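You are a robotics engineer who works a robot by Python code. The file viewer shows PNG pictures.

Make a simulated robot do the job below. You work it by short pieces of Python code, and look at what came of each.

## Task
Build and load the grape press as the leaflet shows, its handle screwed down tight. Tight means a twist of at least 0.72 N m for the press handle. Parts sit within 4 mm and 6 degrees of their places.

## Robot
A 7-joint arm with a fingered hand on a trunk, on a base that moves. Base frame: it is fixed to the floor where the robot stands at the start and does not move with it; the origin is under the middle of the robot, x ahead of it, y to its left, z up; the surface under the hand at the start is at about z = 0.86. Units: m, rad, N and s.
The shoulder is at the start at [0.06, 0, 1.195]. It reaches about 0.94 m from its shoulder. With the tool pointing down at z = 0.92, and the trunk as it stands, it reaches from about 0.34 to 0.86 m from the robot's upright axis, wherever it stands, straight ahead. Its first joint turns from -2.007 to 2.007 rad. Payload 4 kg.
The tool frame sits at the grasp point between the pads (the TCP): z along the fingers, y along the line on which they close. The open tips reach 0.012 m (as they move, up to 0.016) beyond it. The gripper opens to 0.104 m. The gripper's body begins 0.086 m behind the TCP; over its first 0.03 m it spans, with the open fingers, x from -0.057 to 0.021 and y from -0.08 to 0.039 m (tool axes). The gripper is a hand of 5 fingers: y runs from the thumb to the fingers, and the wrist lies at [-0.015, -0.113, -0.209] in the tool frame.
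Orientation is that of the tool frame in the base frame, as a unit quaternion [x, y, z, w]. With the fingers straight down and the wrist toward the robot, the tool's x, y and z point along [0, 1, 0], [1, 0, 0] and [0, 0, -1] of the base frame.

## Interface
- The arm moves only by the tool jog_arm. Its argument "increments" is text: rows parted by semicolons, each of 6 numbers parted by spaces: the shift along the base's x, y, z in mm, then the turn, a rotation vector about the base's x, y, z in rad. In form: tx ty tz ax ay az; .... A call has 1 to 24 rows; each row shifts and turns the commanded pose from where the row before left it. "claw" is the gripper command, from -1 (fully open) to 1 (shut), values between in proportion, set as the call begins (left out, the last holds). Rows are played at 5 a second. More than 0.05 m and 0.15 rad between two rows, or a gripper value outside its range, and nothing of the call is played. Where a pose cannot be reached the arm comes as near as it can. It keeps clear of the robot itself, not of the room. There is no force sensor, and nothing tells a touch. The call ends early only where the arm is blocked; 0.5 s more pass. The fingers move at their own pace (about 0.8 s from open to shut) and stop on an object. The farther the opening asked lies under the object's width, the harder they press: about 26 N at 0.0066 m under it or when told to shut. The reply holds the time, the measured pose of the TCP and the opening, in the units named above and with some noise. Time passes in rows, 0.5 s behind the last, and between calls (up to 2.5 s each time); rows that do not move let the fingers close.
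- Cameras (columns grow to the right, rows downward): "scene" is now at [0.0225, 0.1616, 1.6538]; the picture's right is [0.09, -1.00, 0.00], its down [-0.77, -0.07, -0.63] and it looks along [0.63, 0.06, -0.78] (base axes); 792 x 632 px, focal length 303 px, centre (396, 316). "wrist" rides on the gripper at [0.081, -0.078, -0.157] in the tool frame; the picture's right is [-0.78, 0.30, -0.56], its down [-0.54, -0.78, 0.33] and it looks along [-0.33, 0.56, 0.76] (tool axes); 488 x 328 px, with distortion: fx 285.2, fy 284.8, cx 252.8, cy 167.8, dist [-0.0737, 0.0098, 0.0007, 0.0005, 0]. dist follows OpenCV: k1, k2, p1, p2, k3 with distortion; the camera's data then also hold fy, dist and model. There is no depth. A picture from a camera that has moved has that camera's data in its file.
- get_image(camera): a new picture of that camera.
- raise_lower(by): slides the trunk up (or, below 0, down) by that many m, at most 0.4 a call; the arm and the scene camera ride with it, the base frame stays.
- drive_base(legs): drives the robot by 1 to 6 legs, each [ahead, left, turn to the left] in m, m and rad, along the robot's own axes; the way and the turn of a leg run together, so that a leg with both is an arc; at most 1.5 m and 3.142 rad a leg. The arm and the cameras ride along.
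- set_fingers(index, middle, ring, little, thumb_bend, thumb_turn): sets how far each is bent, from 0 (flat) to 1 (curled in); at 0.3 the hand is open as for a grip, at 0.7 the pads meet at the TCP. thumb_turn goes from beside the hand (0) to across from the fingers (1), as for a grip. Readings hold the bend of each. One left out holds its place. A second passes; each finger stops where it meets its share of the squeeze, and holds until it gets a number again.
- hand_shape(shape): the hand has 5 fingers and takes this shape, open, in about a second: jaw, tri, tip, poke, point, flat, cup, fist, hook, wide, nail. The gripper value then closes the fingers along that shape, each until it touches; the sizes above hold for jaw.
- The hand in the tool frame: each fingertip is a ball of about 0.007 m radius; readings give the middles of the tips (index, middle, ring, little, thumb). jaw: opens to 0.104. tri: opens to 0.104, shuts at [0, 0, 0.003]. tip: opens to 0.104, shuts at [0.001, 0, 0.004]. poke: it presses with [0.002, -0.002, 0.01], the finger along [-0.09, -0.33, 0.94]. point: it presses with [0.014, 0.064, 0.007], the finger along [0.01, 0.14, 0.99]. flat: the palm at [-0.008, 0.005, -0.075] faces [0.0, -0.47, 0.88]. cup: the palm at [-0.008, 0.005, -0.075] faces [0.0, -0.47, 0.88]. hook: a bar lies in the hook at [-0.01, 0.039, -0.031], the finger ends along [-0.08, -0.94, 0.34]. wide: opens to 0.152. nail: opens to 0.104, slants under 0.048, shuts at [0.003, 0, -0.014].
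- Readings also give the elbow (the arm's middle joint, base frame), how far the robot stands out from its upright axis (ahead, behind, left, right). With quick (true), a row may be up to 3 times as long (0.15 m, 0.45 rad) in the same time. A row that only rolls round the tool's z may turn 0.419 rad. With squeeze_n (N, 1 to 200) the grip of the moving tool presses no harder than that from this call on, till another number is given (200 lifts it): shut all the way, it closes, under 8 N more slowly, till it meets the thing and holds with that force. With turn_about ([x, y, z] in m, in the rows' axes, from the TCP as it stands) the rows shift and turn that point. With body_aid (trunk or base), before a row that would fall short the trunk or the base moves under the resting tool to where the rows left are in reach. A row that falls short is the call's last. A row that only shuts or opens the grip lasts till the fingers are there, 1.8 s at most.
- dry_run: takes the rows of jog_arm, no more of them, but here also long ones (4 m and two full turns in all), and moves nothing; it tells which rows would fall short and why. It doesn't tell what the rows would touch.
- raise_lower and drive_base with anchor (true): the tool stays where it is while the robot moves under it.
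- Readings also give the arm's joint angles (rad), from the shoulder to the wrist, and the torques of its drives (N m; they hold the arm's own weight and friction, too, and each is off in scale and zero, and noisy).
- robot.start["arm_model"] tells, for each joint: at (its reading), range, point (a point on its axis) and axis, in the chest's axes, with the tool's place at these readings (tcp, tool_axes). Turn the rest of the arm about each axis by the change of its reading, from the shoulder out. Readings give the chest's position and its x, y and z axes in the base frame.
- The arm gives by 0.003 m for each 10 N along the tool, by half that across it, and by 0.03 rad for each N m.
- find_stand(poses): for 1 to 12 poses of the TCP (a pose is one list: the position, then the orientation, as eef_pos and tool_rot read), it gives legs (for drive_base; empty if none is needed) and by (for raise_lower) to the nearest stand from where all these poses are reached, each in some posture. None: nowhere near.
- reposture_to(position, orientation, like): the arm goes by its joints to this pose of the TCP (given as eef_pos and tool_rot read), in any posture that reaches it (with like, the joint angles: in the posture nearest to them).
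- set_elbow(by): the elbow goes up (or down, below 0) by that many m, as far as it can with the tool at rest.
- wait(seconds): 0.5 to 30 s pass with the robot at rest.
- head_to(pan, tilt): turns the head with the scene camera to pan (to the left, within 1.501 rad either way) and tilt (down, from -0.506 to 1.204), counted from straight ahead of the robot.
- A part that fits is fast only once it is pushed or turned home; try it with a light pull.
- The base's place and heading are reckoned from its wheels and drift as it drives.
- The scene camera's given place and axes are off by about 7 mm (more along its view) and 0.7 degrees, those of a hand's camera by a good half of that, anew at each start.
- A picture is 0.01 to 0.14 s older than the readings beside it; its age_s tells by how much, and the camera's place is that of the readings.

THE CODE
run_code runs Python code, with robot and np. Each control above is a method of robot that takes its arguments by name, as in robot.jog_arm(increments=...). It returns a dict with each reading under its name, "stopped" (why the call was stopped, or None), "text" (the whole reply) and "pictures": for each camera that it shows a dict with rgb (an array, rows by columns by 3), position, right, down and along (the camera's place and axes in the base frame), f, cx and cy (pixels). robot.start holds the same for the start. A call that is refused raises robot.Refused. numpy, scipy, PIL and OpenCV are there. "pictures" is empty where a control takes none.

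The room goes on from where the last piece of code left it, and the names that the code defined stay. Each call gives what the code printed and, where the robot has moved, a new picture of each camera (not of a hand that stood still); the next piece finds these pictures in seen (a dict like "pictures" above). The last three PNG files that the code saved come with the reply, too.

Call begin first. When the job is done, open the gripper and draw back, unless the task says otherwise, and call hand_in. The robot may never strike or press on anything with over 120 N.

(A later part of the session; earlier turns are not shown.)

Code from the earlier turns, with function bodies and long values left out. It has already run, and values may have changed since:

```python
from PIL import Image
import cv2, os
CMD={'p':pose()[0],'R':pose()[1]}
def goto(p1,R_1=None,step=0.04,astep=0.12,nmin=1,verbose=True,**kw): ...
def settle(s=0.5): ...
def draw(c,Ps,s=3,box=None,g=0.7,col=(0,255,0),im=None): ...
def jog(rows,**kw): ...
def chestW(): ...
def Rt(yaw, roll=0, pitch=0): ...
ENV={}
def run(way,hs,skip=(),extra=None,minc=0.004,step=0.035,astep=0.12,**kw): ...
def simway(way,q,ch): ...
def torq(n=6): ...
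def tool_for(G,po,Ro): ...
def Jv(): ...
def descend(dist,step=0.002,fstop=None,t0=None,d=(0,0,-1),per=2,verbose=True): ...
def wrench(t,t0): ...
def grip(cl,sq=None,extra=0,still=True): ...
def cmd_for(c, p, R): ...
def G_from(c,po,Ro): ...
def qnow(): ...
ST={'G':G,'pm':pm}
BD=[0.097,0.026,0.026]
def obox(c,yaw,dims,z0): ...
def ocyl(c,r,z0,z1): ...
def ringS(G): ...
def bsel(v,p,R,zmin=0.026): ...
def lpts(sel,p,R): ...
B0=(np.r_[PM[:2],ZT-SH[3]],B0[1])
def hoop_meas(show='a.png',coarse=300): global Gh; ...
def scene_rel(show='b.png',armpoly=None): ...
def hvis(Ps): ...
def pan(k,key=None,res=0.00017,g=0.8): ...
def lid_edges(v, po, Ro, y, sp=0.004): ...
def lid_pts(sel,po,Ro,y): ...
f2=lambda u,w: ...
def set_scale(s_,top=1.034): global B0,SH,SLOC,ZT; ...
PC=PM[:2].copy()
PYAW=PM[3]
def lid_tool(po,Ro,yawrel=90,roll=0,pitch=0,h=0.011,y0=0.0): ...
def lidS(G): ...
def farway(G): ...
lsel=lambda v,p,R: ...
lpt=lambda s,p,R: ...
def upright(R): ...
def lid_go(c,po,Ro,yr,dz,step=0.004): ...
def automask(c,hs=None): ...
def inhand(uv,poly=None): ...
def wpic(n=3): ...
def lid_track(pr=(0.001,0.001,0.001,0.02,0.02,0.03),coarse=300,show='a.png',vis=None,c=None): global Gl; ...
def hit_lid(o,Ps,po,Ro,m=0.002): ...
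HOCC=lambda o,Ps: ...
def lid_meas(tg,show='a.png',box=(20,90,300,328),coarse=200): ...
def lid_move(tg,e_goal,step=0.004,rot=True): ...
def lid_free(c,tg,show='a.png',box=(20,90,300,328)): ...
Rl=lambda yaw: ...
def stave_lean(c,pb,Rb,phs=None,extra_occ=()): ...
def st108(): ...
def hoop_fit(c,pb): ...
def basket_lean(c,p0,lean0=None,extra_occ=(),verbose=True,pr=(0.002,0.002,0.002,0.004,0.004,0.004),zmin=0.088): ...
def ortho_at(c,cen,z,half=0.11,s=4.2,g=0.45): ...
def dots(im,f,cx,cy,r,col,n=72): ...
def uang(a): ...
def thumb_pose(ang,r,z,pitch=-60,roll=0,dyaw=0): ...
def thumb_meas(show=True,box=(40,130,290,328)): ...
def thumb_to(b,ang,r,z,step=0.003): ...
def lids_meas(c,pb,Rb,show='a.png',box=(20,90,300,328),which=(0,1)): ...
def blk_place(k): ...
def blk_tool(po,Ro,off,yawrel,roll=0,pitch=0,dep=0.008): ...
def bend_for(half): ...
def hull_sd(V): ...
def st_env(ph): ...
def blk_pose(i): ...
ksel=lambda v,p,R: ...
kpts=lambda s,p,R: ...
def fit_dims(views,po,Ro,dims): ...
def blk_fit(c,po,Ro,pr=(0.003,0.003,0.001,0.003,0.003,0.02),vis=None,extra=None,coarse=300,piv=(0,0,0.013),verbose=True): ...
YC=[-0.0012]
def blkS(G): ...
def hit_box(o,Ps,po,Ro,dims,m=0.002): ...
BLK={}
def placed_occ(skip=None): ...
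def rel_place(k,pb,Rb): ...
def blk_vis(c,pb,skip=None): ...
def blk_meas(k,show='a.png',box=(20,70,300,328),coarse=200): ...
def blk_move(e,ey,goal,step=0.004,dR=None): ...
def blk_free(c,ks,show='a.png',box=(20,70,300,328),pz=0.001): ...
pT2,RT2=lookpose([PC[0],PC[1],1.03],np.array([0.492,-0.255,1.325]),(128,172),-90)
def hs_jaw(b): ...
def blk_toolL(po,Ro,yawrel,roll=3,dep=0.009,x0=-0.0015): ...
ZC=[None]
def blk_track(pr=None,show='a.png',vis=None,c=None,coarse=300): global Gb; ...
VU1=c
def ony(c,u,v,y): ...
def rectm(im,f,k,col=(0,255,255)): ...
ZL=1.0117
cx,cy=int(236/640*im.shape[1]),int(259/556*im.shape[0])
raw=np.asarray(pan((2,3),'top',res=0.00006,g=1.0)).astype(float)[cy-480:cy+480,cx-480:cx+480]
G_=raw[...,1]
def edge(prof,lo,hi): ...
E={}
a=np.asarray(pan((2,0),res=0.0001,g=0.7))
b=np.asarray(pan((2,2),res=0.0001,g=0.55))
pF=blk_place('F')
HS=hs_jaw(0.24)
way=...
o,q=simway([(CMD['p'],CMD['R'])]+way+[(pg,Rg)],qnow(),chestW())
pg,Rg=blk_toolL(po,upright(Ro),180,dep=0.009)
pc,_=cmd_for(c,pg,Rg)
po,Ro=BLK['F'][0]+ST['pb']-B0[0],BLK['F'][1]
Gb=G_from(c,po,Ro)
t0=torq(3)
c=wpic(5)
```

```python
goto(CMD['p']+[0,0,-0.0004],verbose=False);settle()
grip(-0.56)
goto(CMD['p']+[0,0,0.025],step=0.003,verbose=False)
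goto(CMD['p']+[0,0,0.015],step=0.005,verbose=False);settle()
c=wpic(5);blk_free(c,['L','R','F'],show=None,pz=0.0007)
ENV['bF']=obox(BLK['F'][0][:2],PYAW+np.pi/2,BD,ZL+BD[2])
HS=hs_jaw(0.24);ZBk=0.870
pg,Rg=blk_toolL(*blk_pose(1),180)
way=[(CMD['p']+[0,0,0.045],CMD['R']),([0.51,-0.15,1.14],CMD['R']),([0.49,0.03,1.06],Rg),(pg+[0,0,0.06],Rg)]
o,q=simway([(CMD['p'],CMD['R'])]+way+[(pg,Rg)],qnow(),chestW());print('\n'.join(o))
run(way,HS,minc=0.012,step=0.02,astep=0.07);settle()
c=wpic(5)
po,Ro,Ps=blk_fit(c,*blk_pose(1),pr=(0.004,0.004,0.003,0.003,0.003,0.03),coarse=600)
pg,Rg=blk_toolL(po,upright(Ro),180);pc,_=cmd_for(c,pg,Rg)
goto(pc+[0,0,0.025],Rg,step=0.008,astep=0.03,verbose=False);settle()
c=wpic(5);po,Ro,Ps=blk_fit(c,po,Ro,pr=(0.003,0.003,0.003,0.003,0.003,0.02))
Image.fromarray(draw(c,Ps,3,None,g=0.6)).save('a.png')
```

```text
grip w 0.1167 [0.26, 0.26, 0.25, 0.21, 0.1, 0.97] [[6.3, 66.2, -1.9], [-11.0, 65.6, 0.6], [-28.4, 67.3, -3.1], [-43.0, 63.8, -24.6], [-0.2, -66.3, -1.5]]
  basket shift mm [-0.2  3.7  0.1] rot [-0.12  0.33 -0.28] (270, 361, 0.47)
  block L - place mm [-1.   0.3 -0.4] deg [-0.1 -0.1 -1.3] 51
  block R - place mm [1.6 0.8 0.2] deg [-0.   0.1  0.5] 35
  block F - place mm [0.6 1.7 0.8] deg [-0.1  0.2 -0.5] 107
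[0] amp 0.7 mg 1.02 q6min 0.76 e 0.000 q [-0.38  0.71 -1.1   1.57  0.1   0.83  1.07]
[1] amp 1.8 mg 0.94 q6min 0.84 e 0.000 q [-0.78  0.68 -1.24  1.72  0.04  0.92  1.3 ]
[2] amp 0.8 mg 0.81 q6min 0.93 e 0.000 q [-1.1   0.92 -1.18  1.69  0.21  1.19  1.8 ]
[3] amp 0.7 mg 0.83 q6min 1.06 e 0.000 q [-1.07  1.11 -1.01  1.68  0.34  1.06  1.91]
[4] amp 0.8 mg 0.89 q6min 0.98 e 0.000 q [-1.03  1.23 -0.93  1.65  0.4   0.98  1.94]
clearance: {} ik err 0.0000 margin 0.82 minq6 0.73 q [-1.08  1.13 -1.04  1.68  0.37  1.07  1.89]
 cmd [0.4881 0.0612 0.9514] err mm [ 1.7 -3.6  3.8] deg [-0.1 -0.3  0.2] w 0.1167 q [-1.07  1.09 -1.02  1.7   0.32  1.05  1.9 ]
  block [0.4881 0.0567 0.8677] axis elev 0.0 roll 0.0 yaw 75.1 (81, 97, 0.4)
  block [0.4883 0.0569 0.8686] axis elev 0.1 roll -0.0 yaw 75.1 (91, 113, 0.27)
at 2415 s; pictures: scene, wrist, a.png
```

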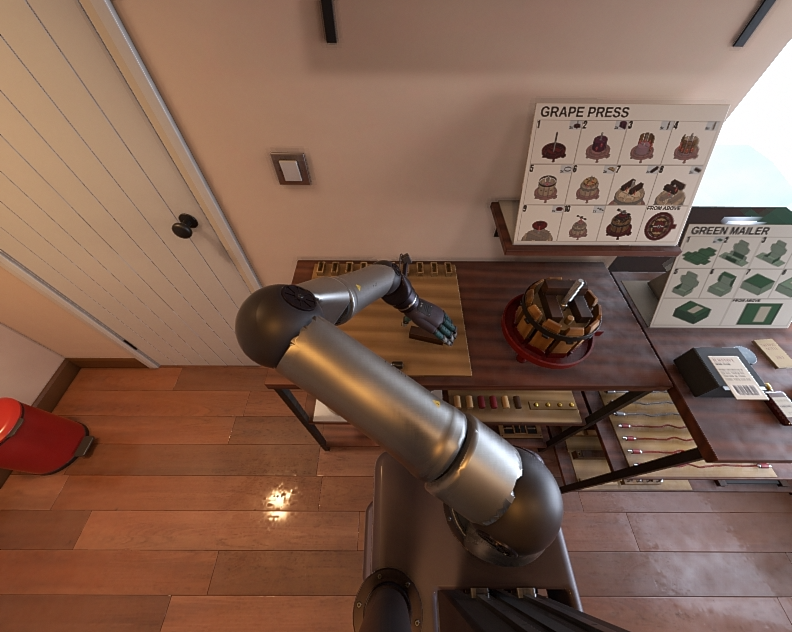

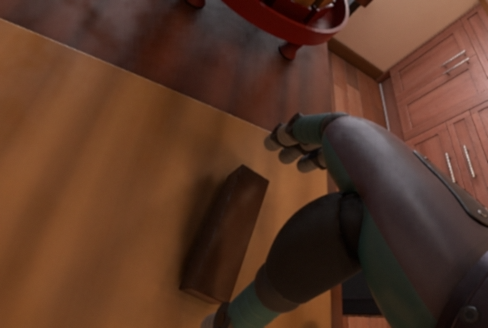

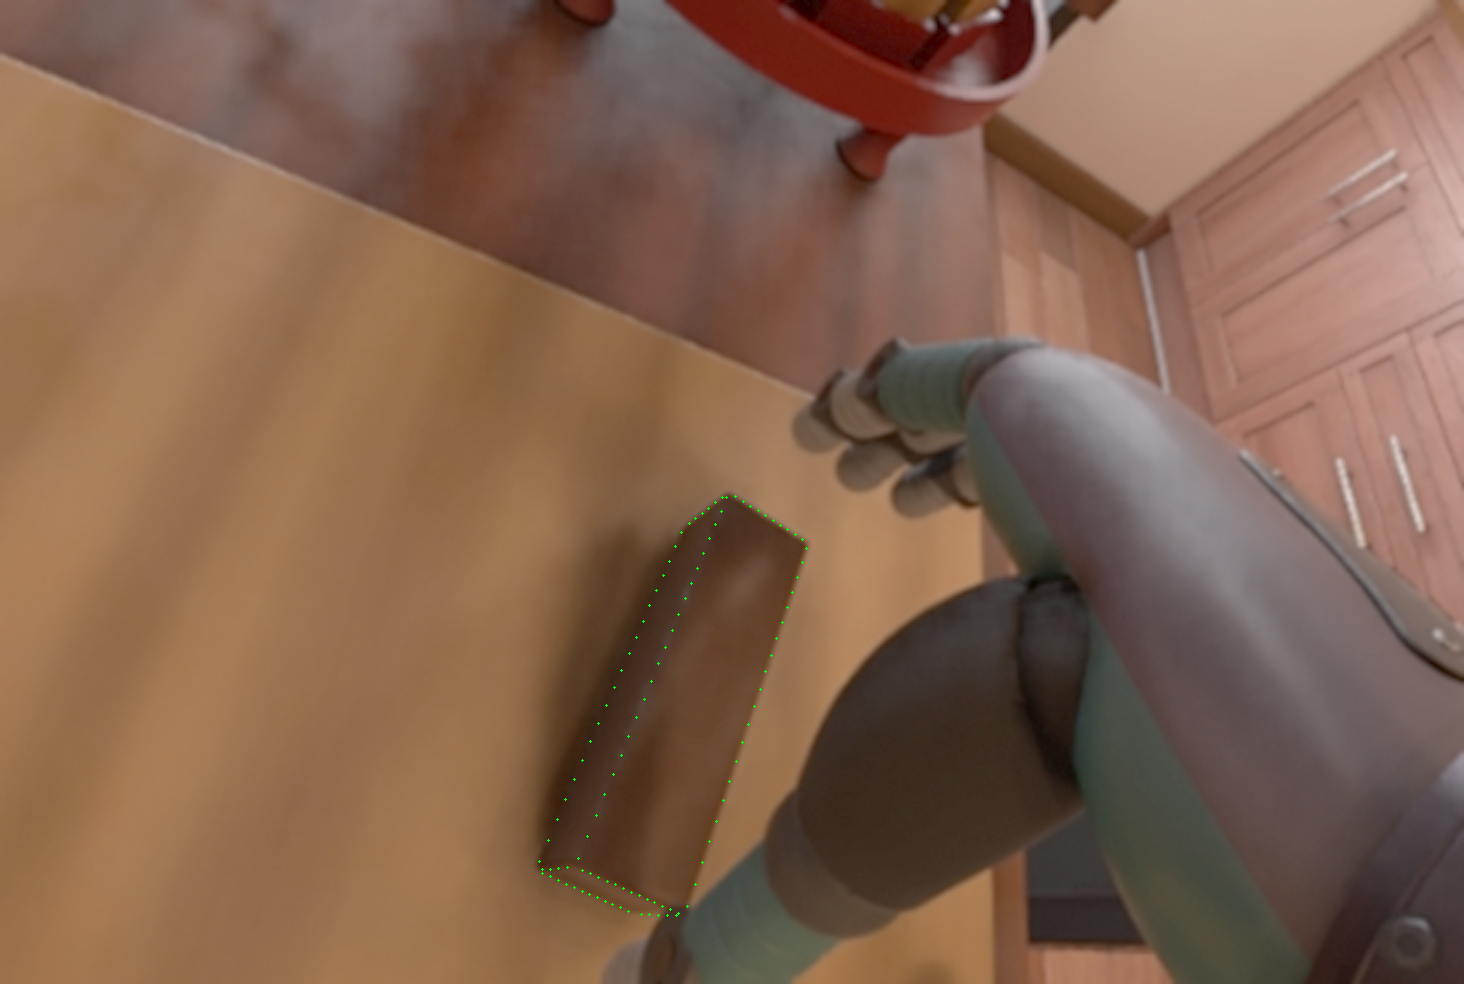

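```python
pg,Rg=blk_toolL(po,upright(Ro),180,dep=0.008);pc,_=cmd_for(c,pg,Rg);print(pc-CMD['p'])
goto(pc+[0,0,0.015],Rg,step=0.003,astep=0.03,verbose=False);settle()
t0=torq(3);descend(0.015,0.003,2.5,t0);settle()
c=wpic(4);po,Ro,Ps=blk_fit(c,po,Ro,pr=(0.002,0.002,0.002,0.003,0.003,0.02));Gb=G_from(c,po,Ro)
k0=Gb[1].inv().apply(np.array([0,0,0.0035])-Gb[0]);print('tcp in block',k0*1000)
grip(-0.40,10,still=False);settle();grip(-0.2,10)
f_=np.mean([np.array(settle()['fingertips']) for i in range(3)],0);print(f_*1000);YC[0]=(f_[0,1]+f_[1,1])/4+f_[4,1]/2;ST['ax']=0;ZC[0]=k0[2]
blk_track(show=None)
goto(CMD['p']+[0,0,0.015],step=0.002,verbose=False);settle()
goto(CMD['p']+[0,0,0.04],step=0.008,verbose=False);settle()
blk_track();GbN=Gb
```

```text
[ 0.0016 -0.0006 -0.0248]
descent (mm,F,dz): [(3.0, 1.1, np.float64(6.3)), (6.0, 0.8, np.float64(5.6)), (9.0, 1.2, np.float64(3.9)), (12.0, 0.8, np.float64(4.1)), (15.0, 0.7, np.float64(4.5))]
  block [0.487  0.0571 0.8686] axis elev 0.0 roll -0.1 yaw 75.1 (81, 103, 0.27)
tcp in block [-0.0332 -1.88   18.5959]
grip w 0.109 [0.3, 0.29, 0.29, 0.3, 0.38, 0.97] [[5.7, 59.5, 1.6], [-11.2, 60.6, 3.1], [-26.4, 61.2, -1.0], [-42.6, 57.5, -19.7], [0.6, -58.1, 0.8]]
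grip w 0.0953 [0.31, 0.33, 0.37, 0.38, 0.34, 0.97] [[6.2, 56.3, 2.9], [-10.6, 55.3, 4.6], [-27.6, 49.5, 0.2], [-42.7, 49.6, -15.0], [0.9, -58.3, 2.1]]
[[  6.2  56.3   2.9]
 [-10.6  55.3   4.6]
 [-27.6  49.5   0.2]
 [-42.7  49.6 -15. ]
 [  0.9 -58.3   2.1]]
  block [0.4891 0.0558 0.869 ] axis elev 0.1 roll -1.1 yaw 75.0 (53, 65, 0.34)
   t 2427.4 pinch point in block [-0.4 -1.6 18.6]
  block [0.4891 0.0573 0.9234] axis elev -0.2 roll 1.5 yaw 74.9 (64, 76, 0.33)
   t 2432.3 pinch point in block [-1.1 -1.1 18.8]
at 2432 s; pictures: scene, wrist, a.png
```

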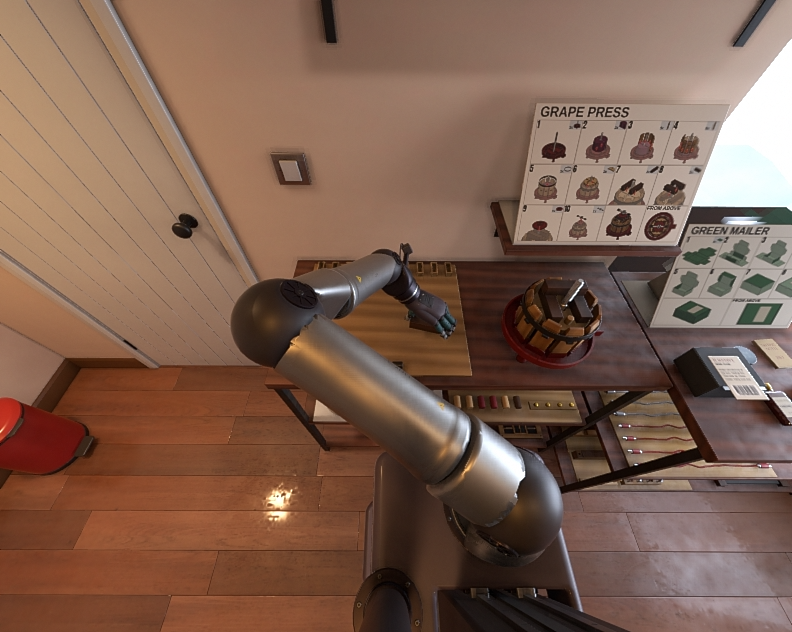

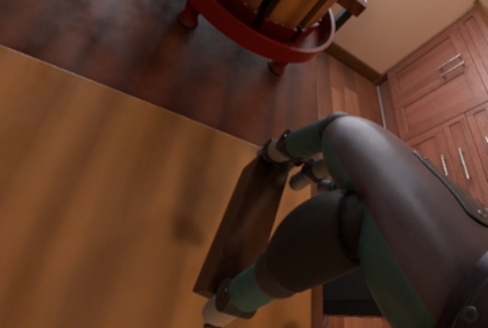

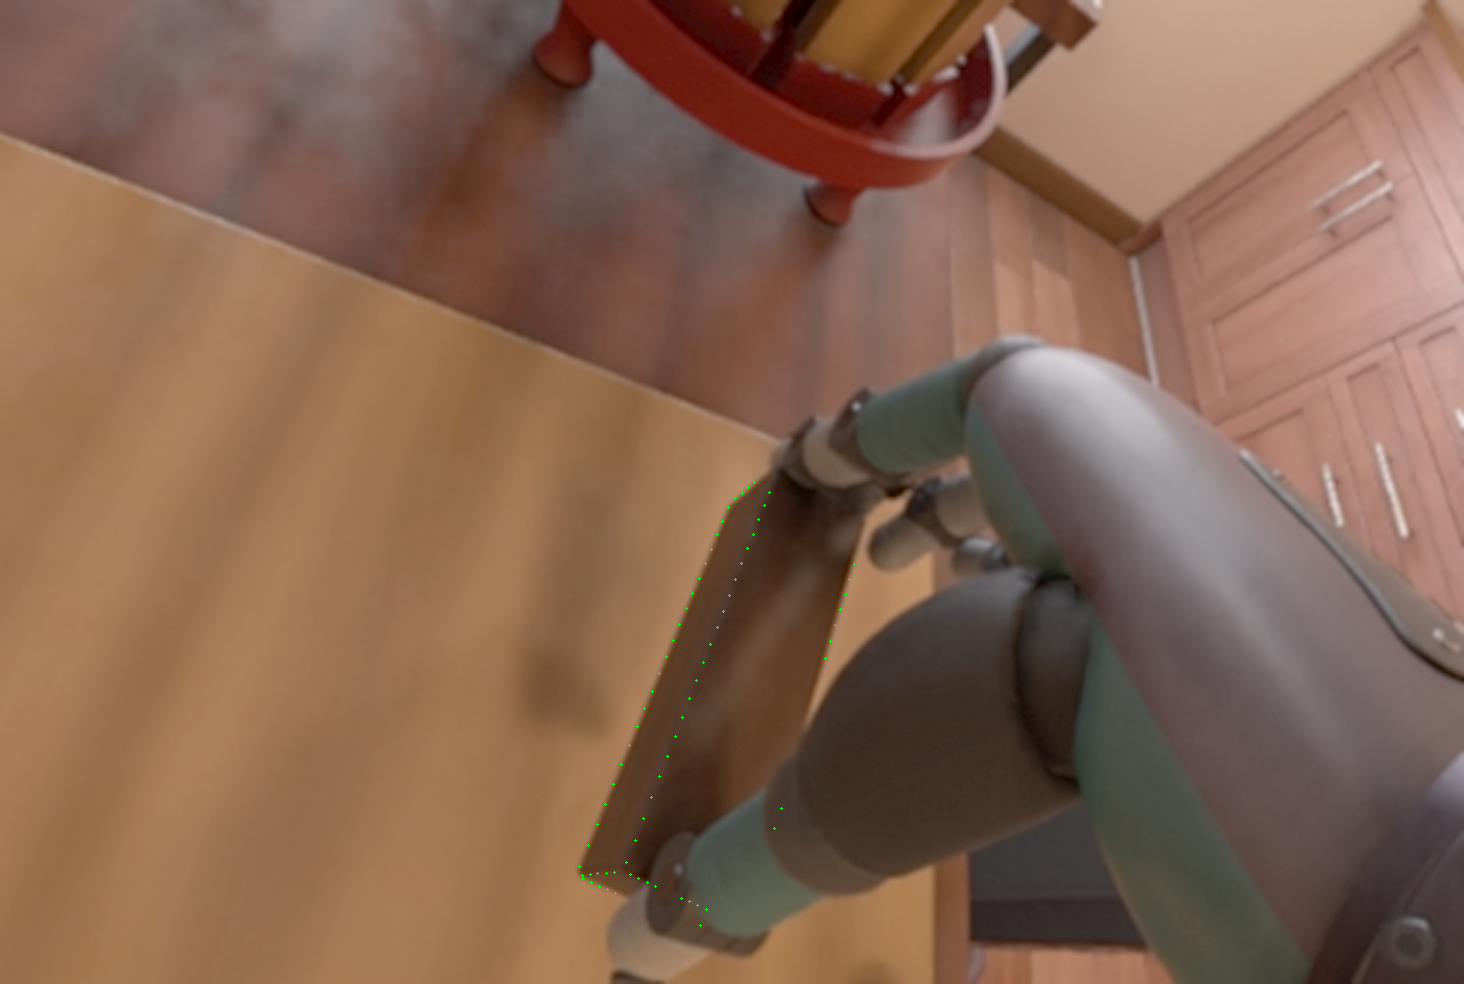

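```python
ENV.pop('b1',None);HS=hs_jaw(0.33);EX=blkS(Gb)
tg=blk_place('N');pn,Rn=tool_for(Gb,*tg);print(pn,Rn.apply([0,0,1]))
way=[([0.47,-0.02,1.07],CMD['R']),([0.45,-0.14,1.11],Rn),(pn+[-0.008,0.002,0.04],Rn)]
o,q=simway([(CMD['p'],CMD['R'])]+way+[(pn,Rn)],qnow(),chestW());print('\n'.join(o))
run(way,HS,extra=EX,minc=0.008,step=0.02,astep=0.06);settle()
PRL=(0.0005,0.0005,0.0005,0.012,0.012,0.012)
ST['pb']=B0[0]+[-0.001,0.002,0]
e,ey=blk_meas('N',show=None,coarse=300);Gb=GbN
blk_move(e,ey,[-0.001,0.0,0.012],step=0.004)
e,ey=blk_meas('N',box=(40,70,320,328))
```

```text
[ 0.4632 -0.2792  1.0608] [ 0.084  -0.0002 -0.9965]
[0] amp 0.7 mg 0.85 q6min 1.03 e 0.000 q [-1.07  0.84 -1.22  1.8   0.15  1.1   1.73]
[1] amp 0.7 mg 0.67 q6min 0.75 e 0.000 q [-0.97  0.6  -1.34  1.99 -0.03  0.75  1.38]
[2] amp 2.0 mg 0.67 q6min 0.58 e 0.000 q [-0.42  0.6  -1.11  1.86  0.02  0.58  1.09]
[3] amp 1.0 mg 0.78 q6min 0.49 e 0.000 q [-0.35  0.69 -1.03  1.87  0.07  0.49  1.1 ]
clearance: {'rod': (16, 'held', 2)} ik err 0.0000 margin 0.67 minq6 0.58 q [-0.43  0.61 -1.13  1.86  0.05  0.58  1.07]
 cmd [ 0.4552 -0.2772  1.1008] err mm [-0.9 -4.6  4.3] deg [-0.4 -0.1  0.3] w 0.0981 q [-0.43  0.59 -1.13  1.86  0.03  0.57  1.06]
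  block [ 0.4542 -0.2818  1.0832] axis elev -0.9 roll -1.5 yaw 89.7 (66, 80, 0.38)
   t 2437.8 pinch point in block [-0.3 -0.9 18.7]
  basket shift mm [-1.8  1.7 -1. ] rot [-0.59  0.82 -0.35] (370, 584, 0.46)
  pinch - place mm [-6.9 -5.2 45.8] yaw 0.7 lowest corner 44.6
  block [ 0.4603 -0.274   1.0493] axis elev 0.1 roll -0.2 yaw 88.7 (45, 50, 0.34)
   t 2440.7 pinch point in block [-0.8 -1.  18.6]
  basket shift mm [-1.3  1.9 -0.9] rot [-0.66  0.7  -0.33] (378, 626, 0.43)
  pinch - place mm [-0.8  2.1 11.6] yaw -0.3 lowest corner 11.5
at 2441 s; pictures: scene, wrist, a.png
```

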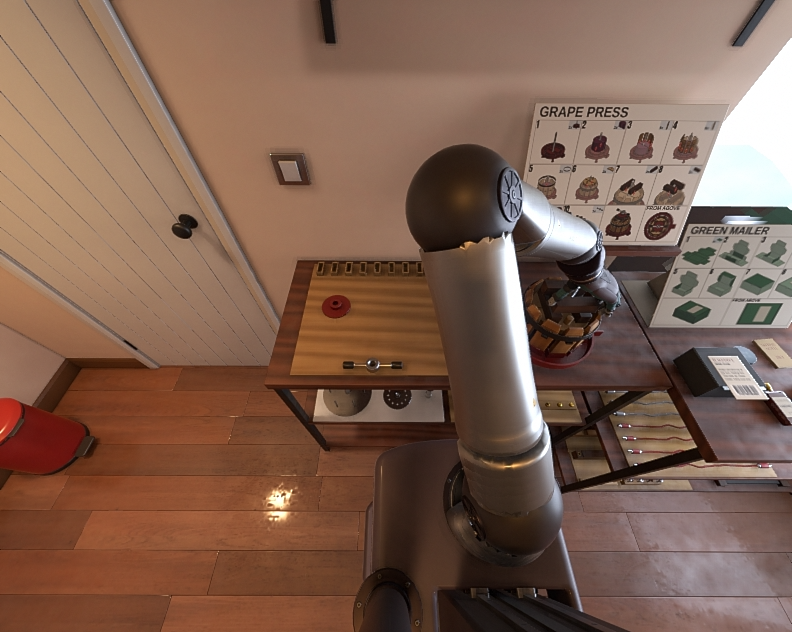

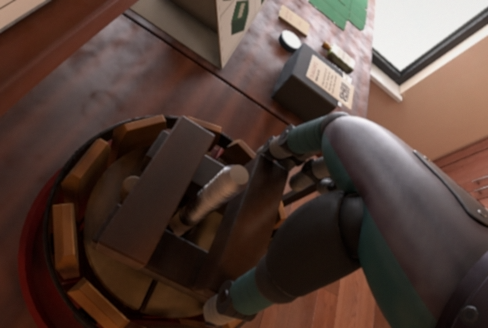

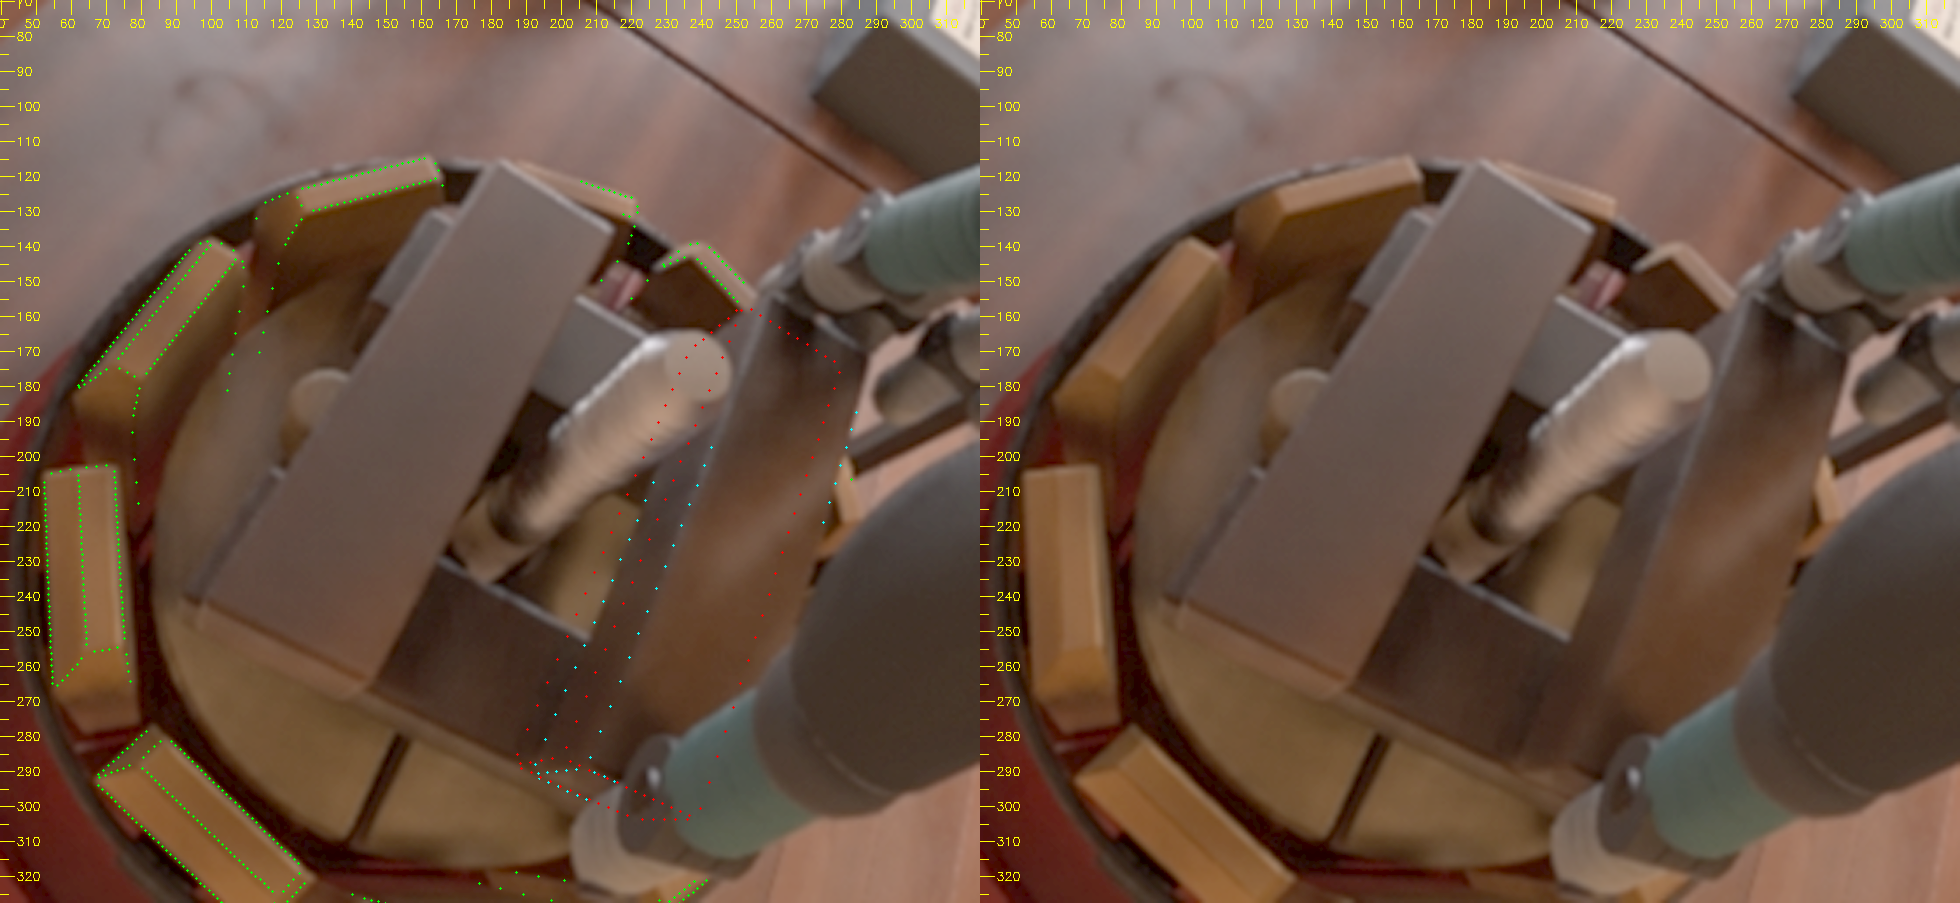

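```python
import inspect
e,ey=blk_meas('N',show=None)
blk_move(e,ey,[0,0,0.007],step=0.002)
e,ey=blk_meas('N')
```

```text
block [ 0.4603 -0.2739  1.0493] axis elev 0.3 roll -0.2 yaw 88.7 (45, 50, 0.33)
   t 2440.7 pinch point in block [-0.8 -1.  18.6]
  basket shift mm [-1.3  1.8 -0.9] rot [-0.67  0.71 -0.34] (379, 623, 0.42)
  pinch - place mm [-0.9  2.1 11.7] yaw -0.3 lowest corner 11.4
  block [ 0.4631 -0.2784  1.0459] axis elev 0.2 roll 0.0 yaw 88.7 (45, 47, 0.4)
   t 2442.2 pinch point in block [-0.8 -1.  18.5]
  basket shift mm [ 0.  -0.  -0.3] rot [-0.64  0.82 -0.41] (396, 673, 0.42)
  pinch - place mm [ 0.6 -0.5  7.7] yaw -0.3 lowest corner 7.5
at 2442 s; pictures: scene, wrist, a.png
```

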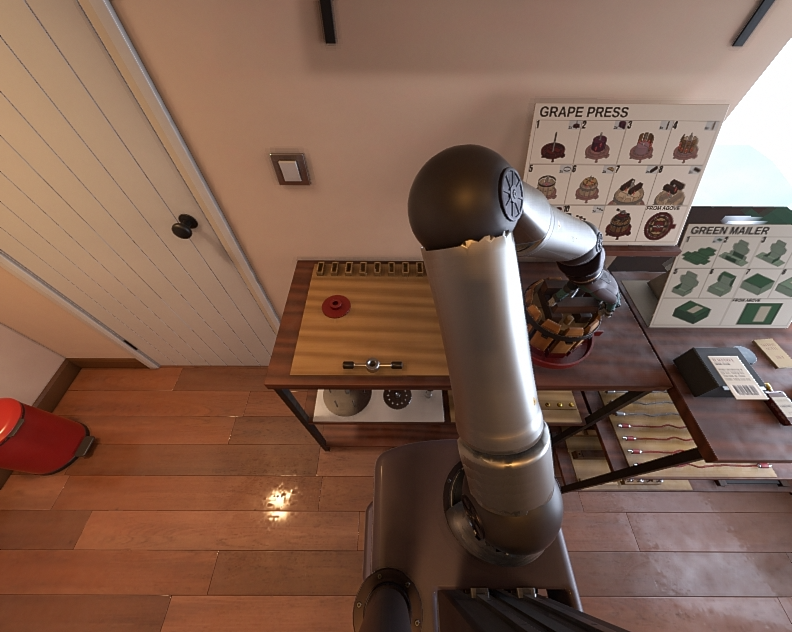

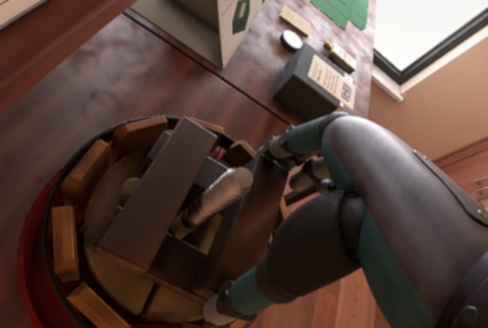

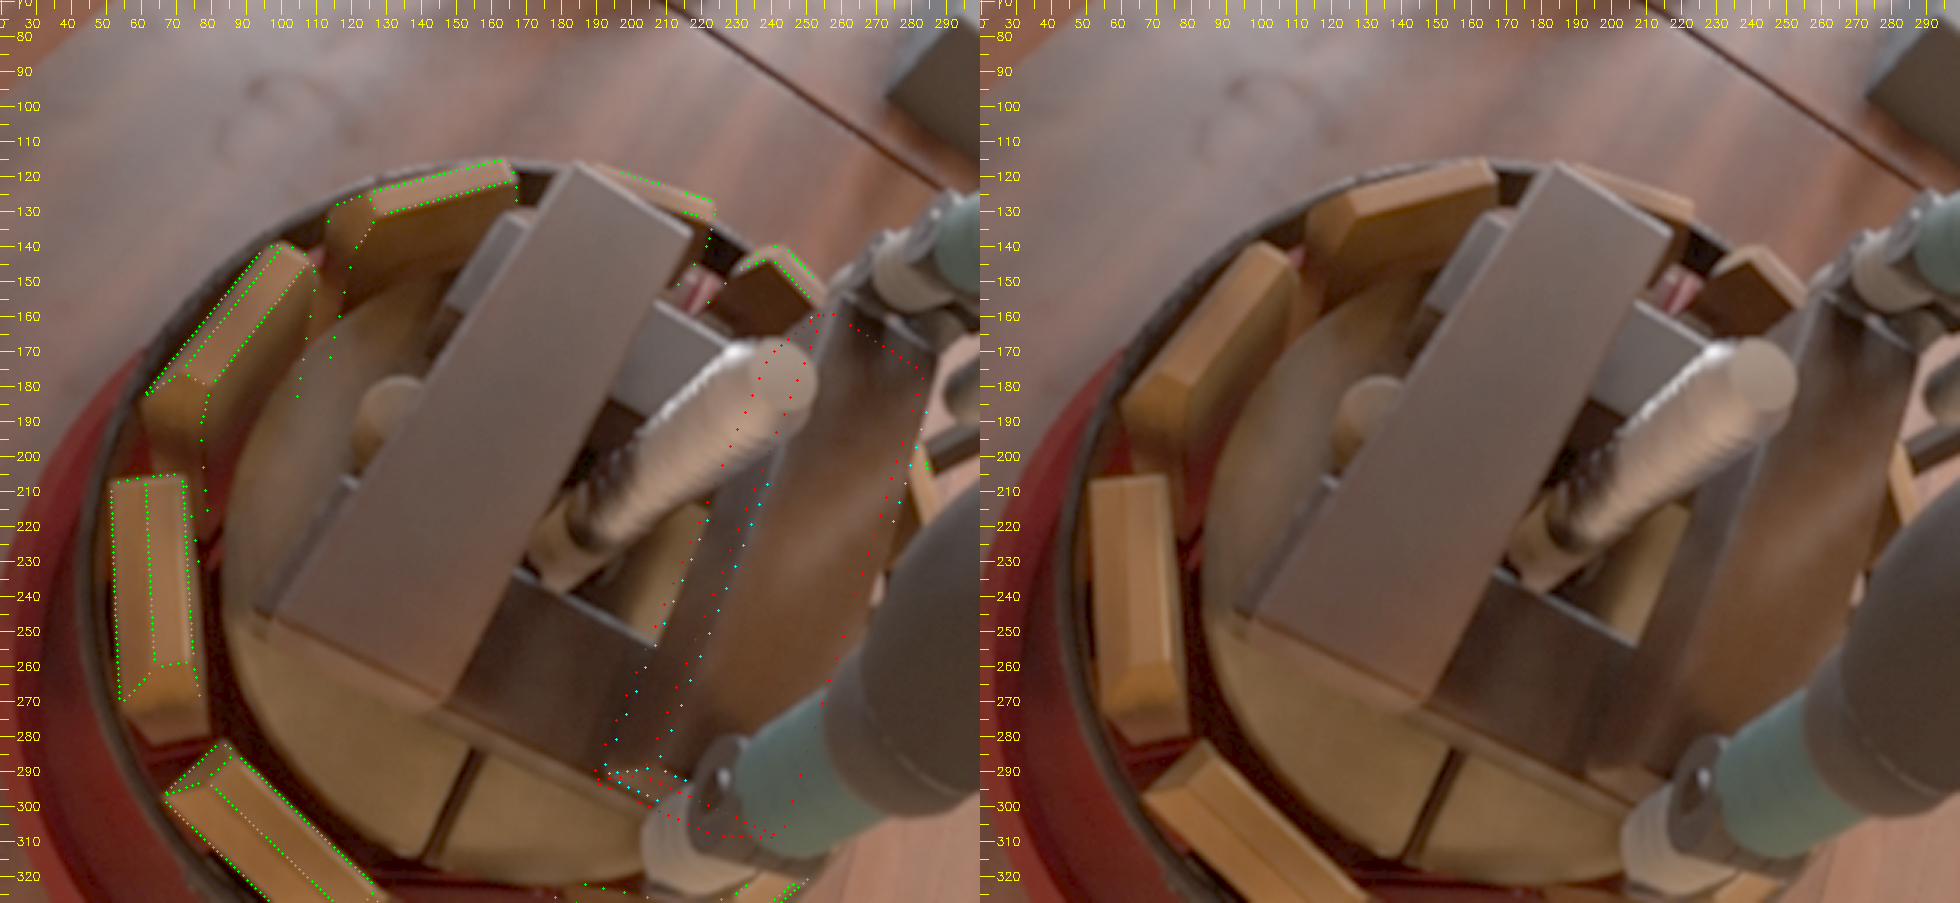

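```python
t0=torq(3)
descend(0.012,0.001,2.2,t0,per=1)
e,ey=blk_meas('N')
```

```text
descent (mm,F,dz): [(1.0, 0.8, np.float64(6.0)), (2.0, 0.5, np.float64(4.7)), (3.0, 0.9, np.float64(5.2)), (4.0, 0.2, np.float64(6.0)), (5.0, -0.0, np.float64(5.4)), (6.0, 3.1, np.float64(6.3))]
  block [ 0.4639 -0.2772  1.0409] axis elev 0.2 roll 0.2 yaw 88.6 (36, 48, 0.56)
   t 2446.5 pinch point in block [-0.8 -0.8 18.6]
  basket shift mm [ 0.4  1.2 -0.2] rot [-0.66  0.78 -0.38] (395, 678, 0.42)
  pinch - place mm [ 1.1 -0.5  2.6] yaw -0.4 lowest corner 2.3
at 2447 s; pictures: scene, wrist, a.png
```

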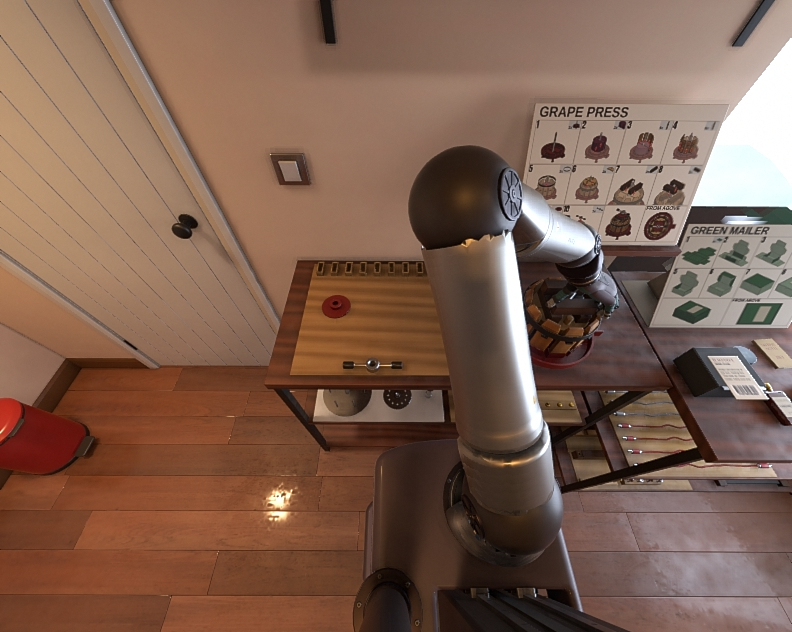

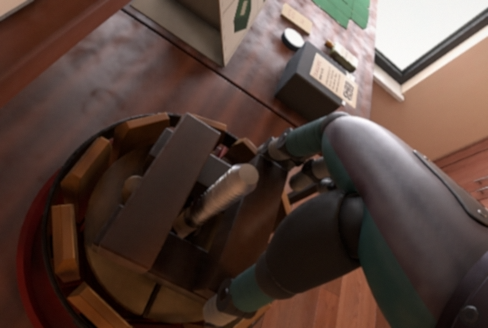

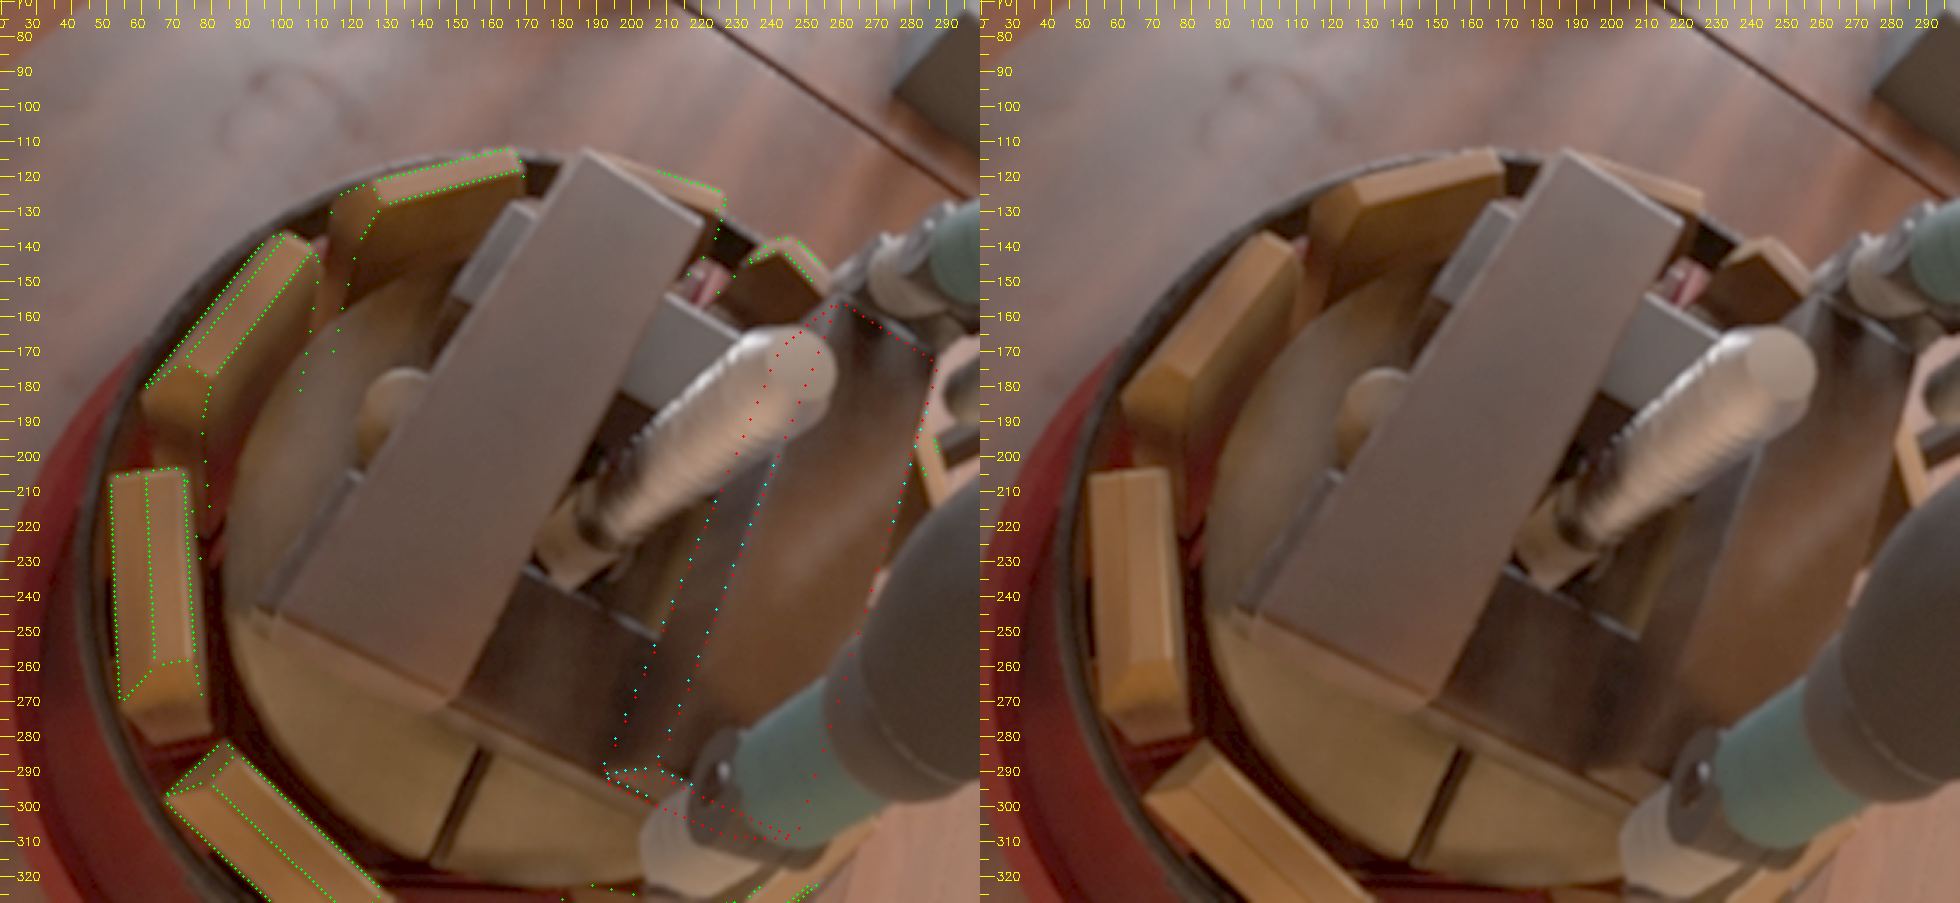

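```python
print(np.round(wrench(torq(3),t0),1))
descend(0.001,0.001,2.2,t0,per=1)
print(np.round(wrench(torq(3),t0),1))
e,ey=blk_meas('N',show=None)
```

```text
[ 0.1 -1.3  2.5]
descent (mm,F,dz): [(1.0, 5.1, np.float64(7.1))]
[ 0.2 -1.6  3.5]
  block [ 0.4637 -0.2763  1.0407] axis elev 1.2 roll 0.5 yaw 87.8 (34, 48, 0.59)
   t 2450.1 pinch point in block [-1.1 -1.  18.6]
  basket shift mm [ 0.5  1.2 -0.1] rot [-0.7   0.78 -0.38] (398, 675, 0.42)
  pinch - place mm [1.  0.1 2.3] yaw -1.2 lowest corner 1.2
at 2450 s; pictures: scene, wrist
```

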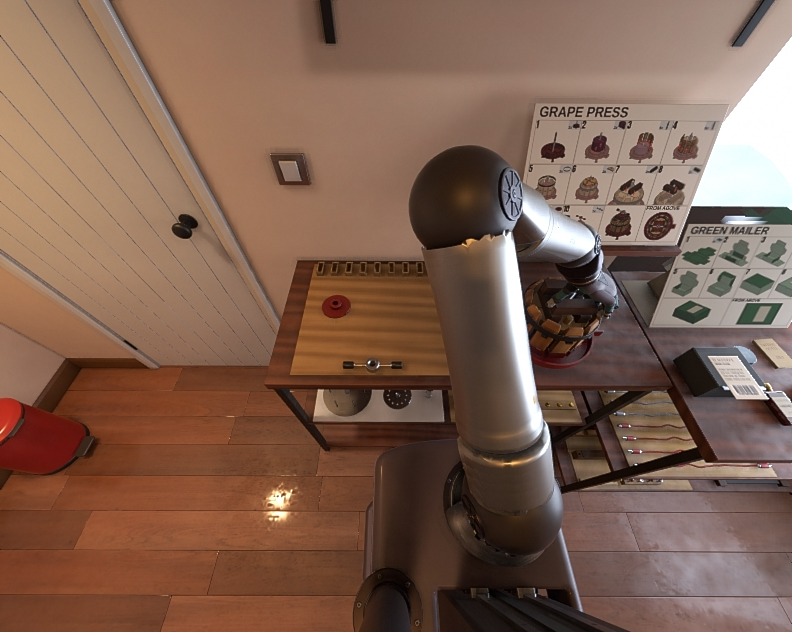

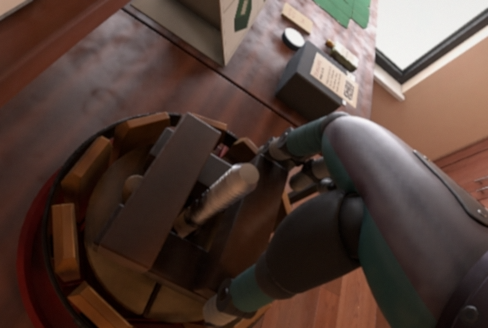

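```python
jog([[0,0,1.2,0,0,0]]);settle()
print(np.round(wrench(torq(3),t0),1))
grip(-0.56)
pN_grasp=CMD['p'].copy();RN_grasp=CMD['R']
goto(CMD['p']+[0,0,0.025],step=0.003,verbose=False)
goto(CMD['p']+[0,0,0.06],step=0.01)
tp,tR=blk_place('N');BLK['N']=(tp,tR)
ENV['bN']=obox(tp[:2],PYAW+np.pi/2,BD,ZL+BD[2])
print(pT2,RT2.as_matrix().round(2))
```

```text
[ 1.1 -0.7  2.1]
grip w 0.1159 [0.25, 0.26, 0.25, 0.22, 0.05, 0.97] [[7.4, 63.8, -0.3], [-11.5, 65.5, 0.4], [-27.2, 66.2, -4.2], [-43.8, 64.7, -23.9], [0.1, -67.2, -2.5]]
 cmd [ 0.462  -0.2742  1.1415] err mm [ 2.2 -4.5  5.3] deg [-0.4 -0.   0. ] w 0.1159 q [-0.48  0.55 -1.2   1.79 -0.    0.7   1.07]
[ 0.4113 -0.28    1.1501] [[ 1.    0.    0.01]
 [ 0.   -0.95  0.31]
 [ 0.01 -0.31 -0.95]]
at 2459 s; pictures: scene, wrist
```

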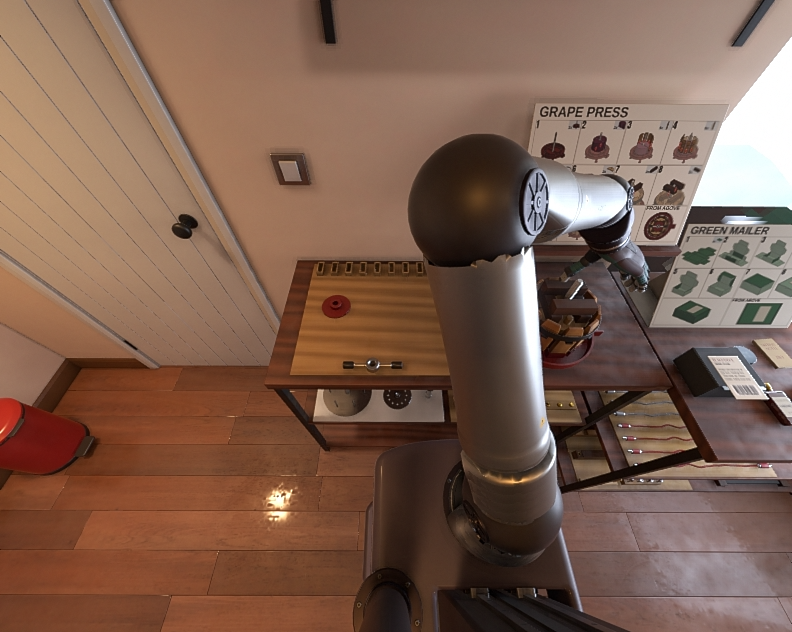

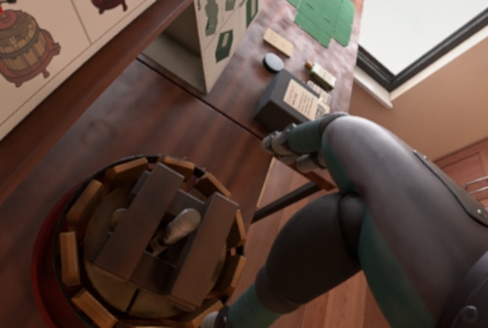

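```python
HS=hs_jaw(0.24)
way=[(CMD['p']+[0,0,0.01],CMD['R']),(pT2,RT2)]
print(simway([(CMD['p'],CMD['R'])]+way,qnow(),chestW())[0])
run(way,HS,step=0.02,astep=0.08);settle()
c=wpic(5);blk_free(c,['L','R','F','N'],box=(10,55,270,290),pz=0.0007)
```

```text
['[0] amp 0.8 mg 0.86 q6min 0.72 e 0.000 q [-0.49  0.55 -1.2   1.78 -0.    0.72  1.07]', '[1] amp 1.2 mg 0.73 q6min 0.76 e 0.000 q [-0.18  0.42 -1.02  1.72  0.14  0.95  0.75]']
clearance: {} ik err 0.0000 margin 0.73 minq6 0.69 q [-0.18  0.42 -1.02  1.72  0.14  0.95  0.75]
 cmd [ 0.4113 -0.28    1.1501] err mm [-0.1 -3.8  4.3] deg [-0.3 -0.3  0.5] w 0.1159 q [-0.18  0.41 -1.03  1.71  0.14  0.96  0.73]
  basket shift mm [-1.4  1.3 -1.9] rot [0.05 0.51 0.1 ] (635, 783, 0.49)
  block L - place mm [-0.7  0.8  0. ] deg [-0.   0.  -1.4] 21
  block R - place mm [ 0.1  2.8 -0.1] deg [-0.   0.  -0.3] 16
  block F - place mm [-0.8  2.   1.8] deg [-0.1  0.4 -0.5] 82
  block N - place mm [-0.3 -1.2  1.1] deg [-0.  -0.1 -0.6] 75
at 2462 s; pictures: scene, wrist, a.png
```

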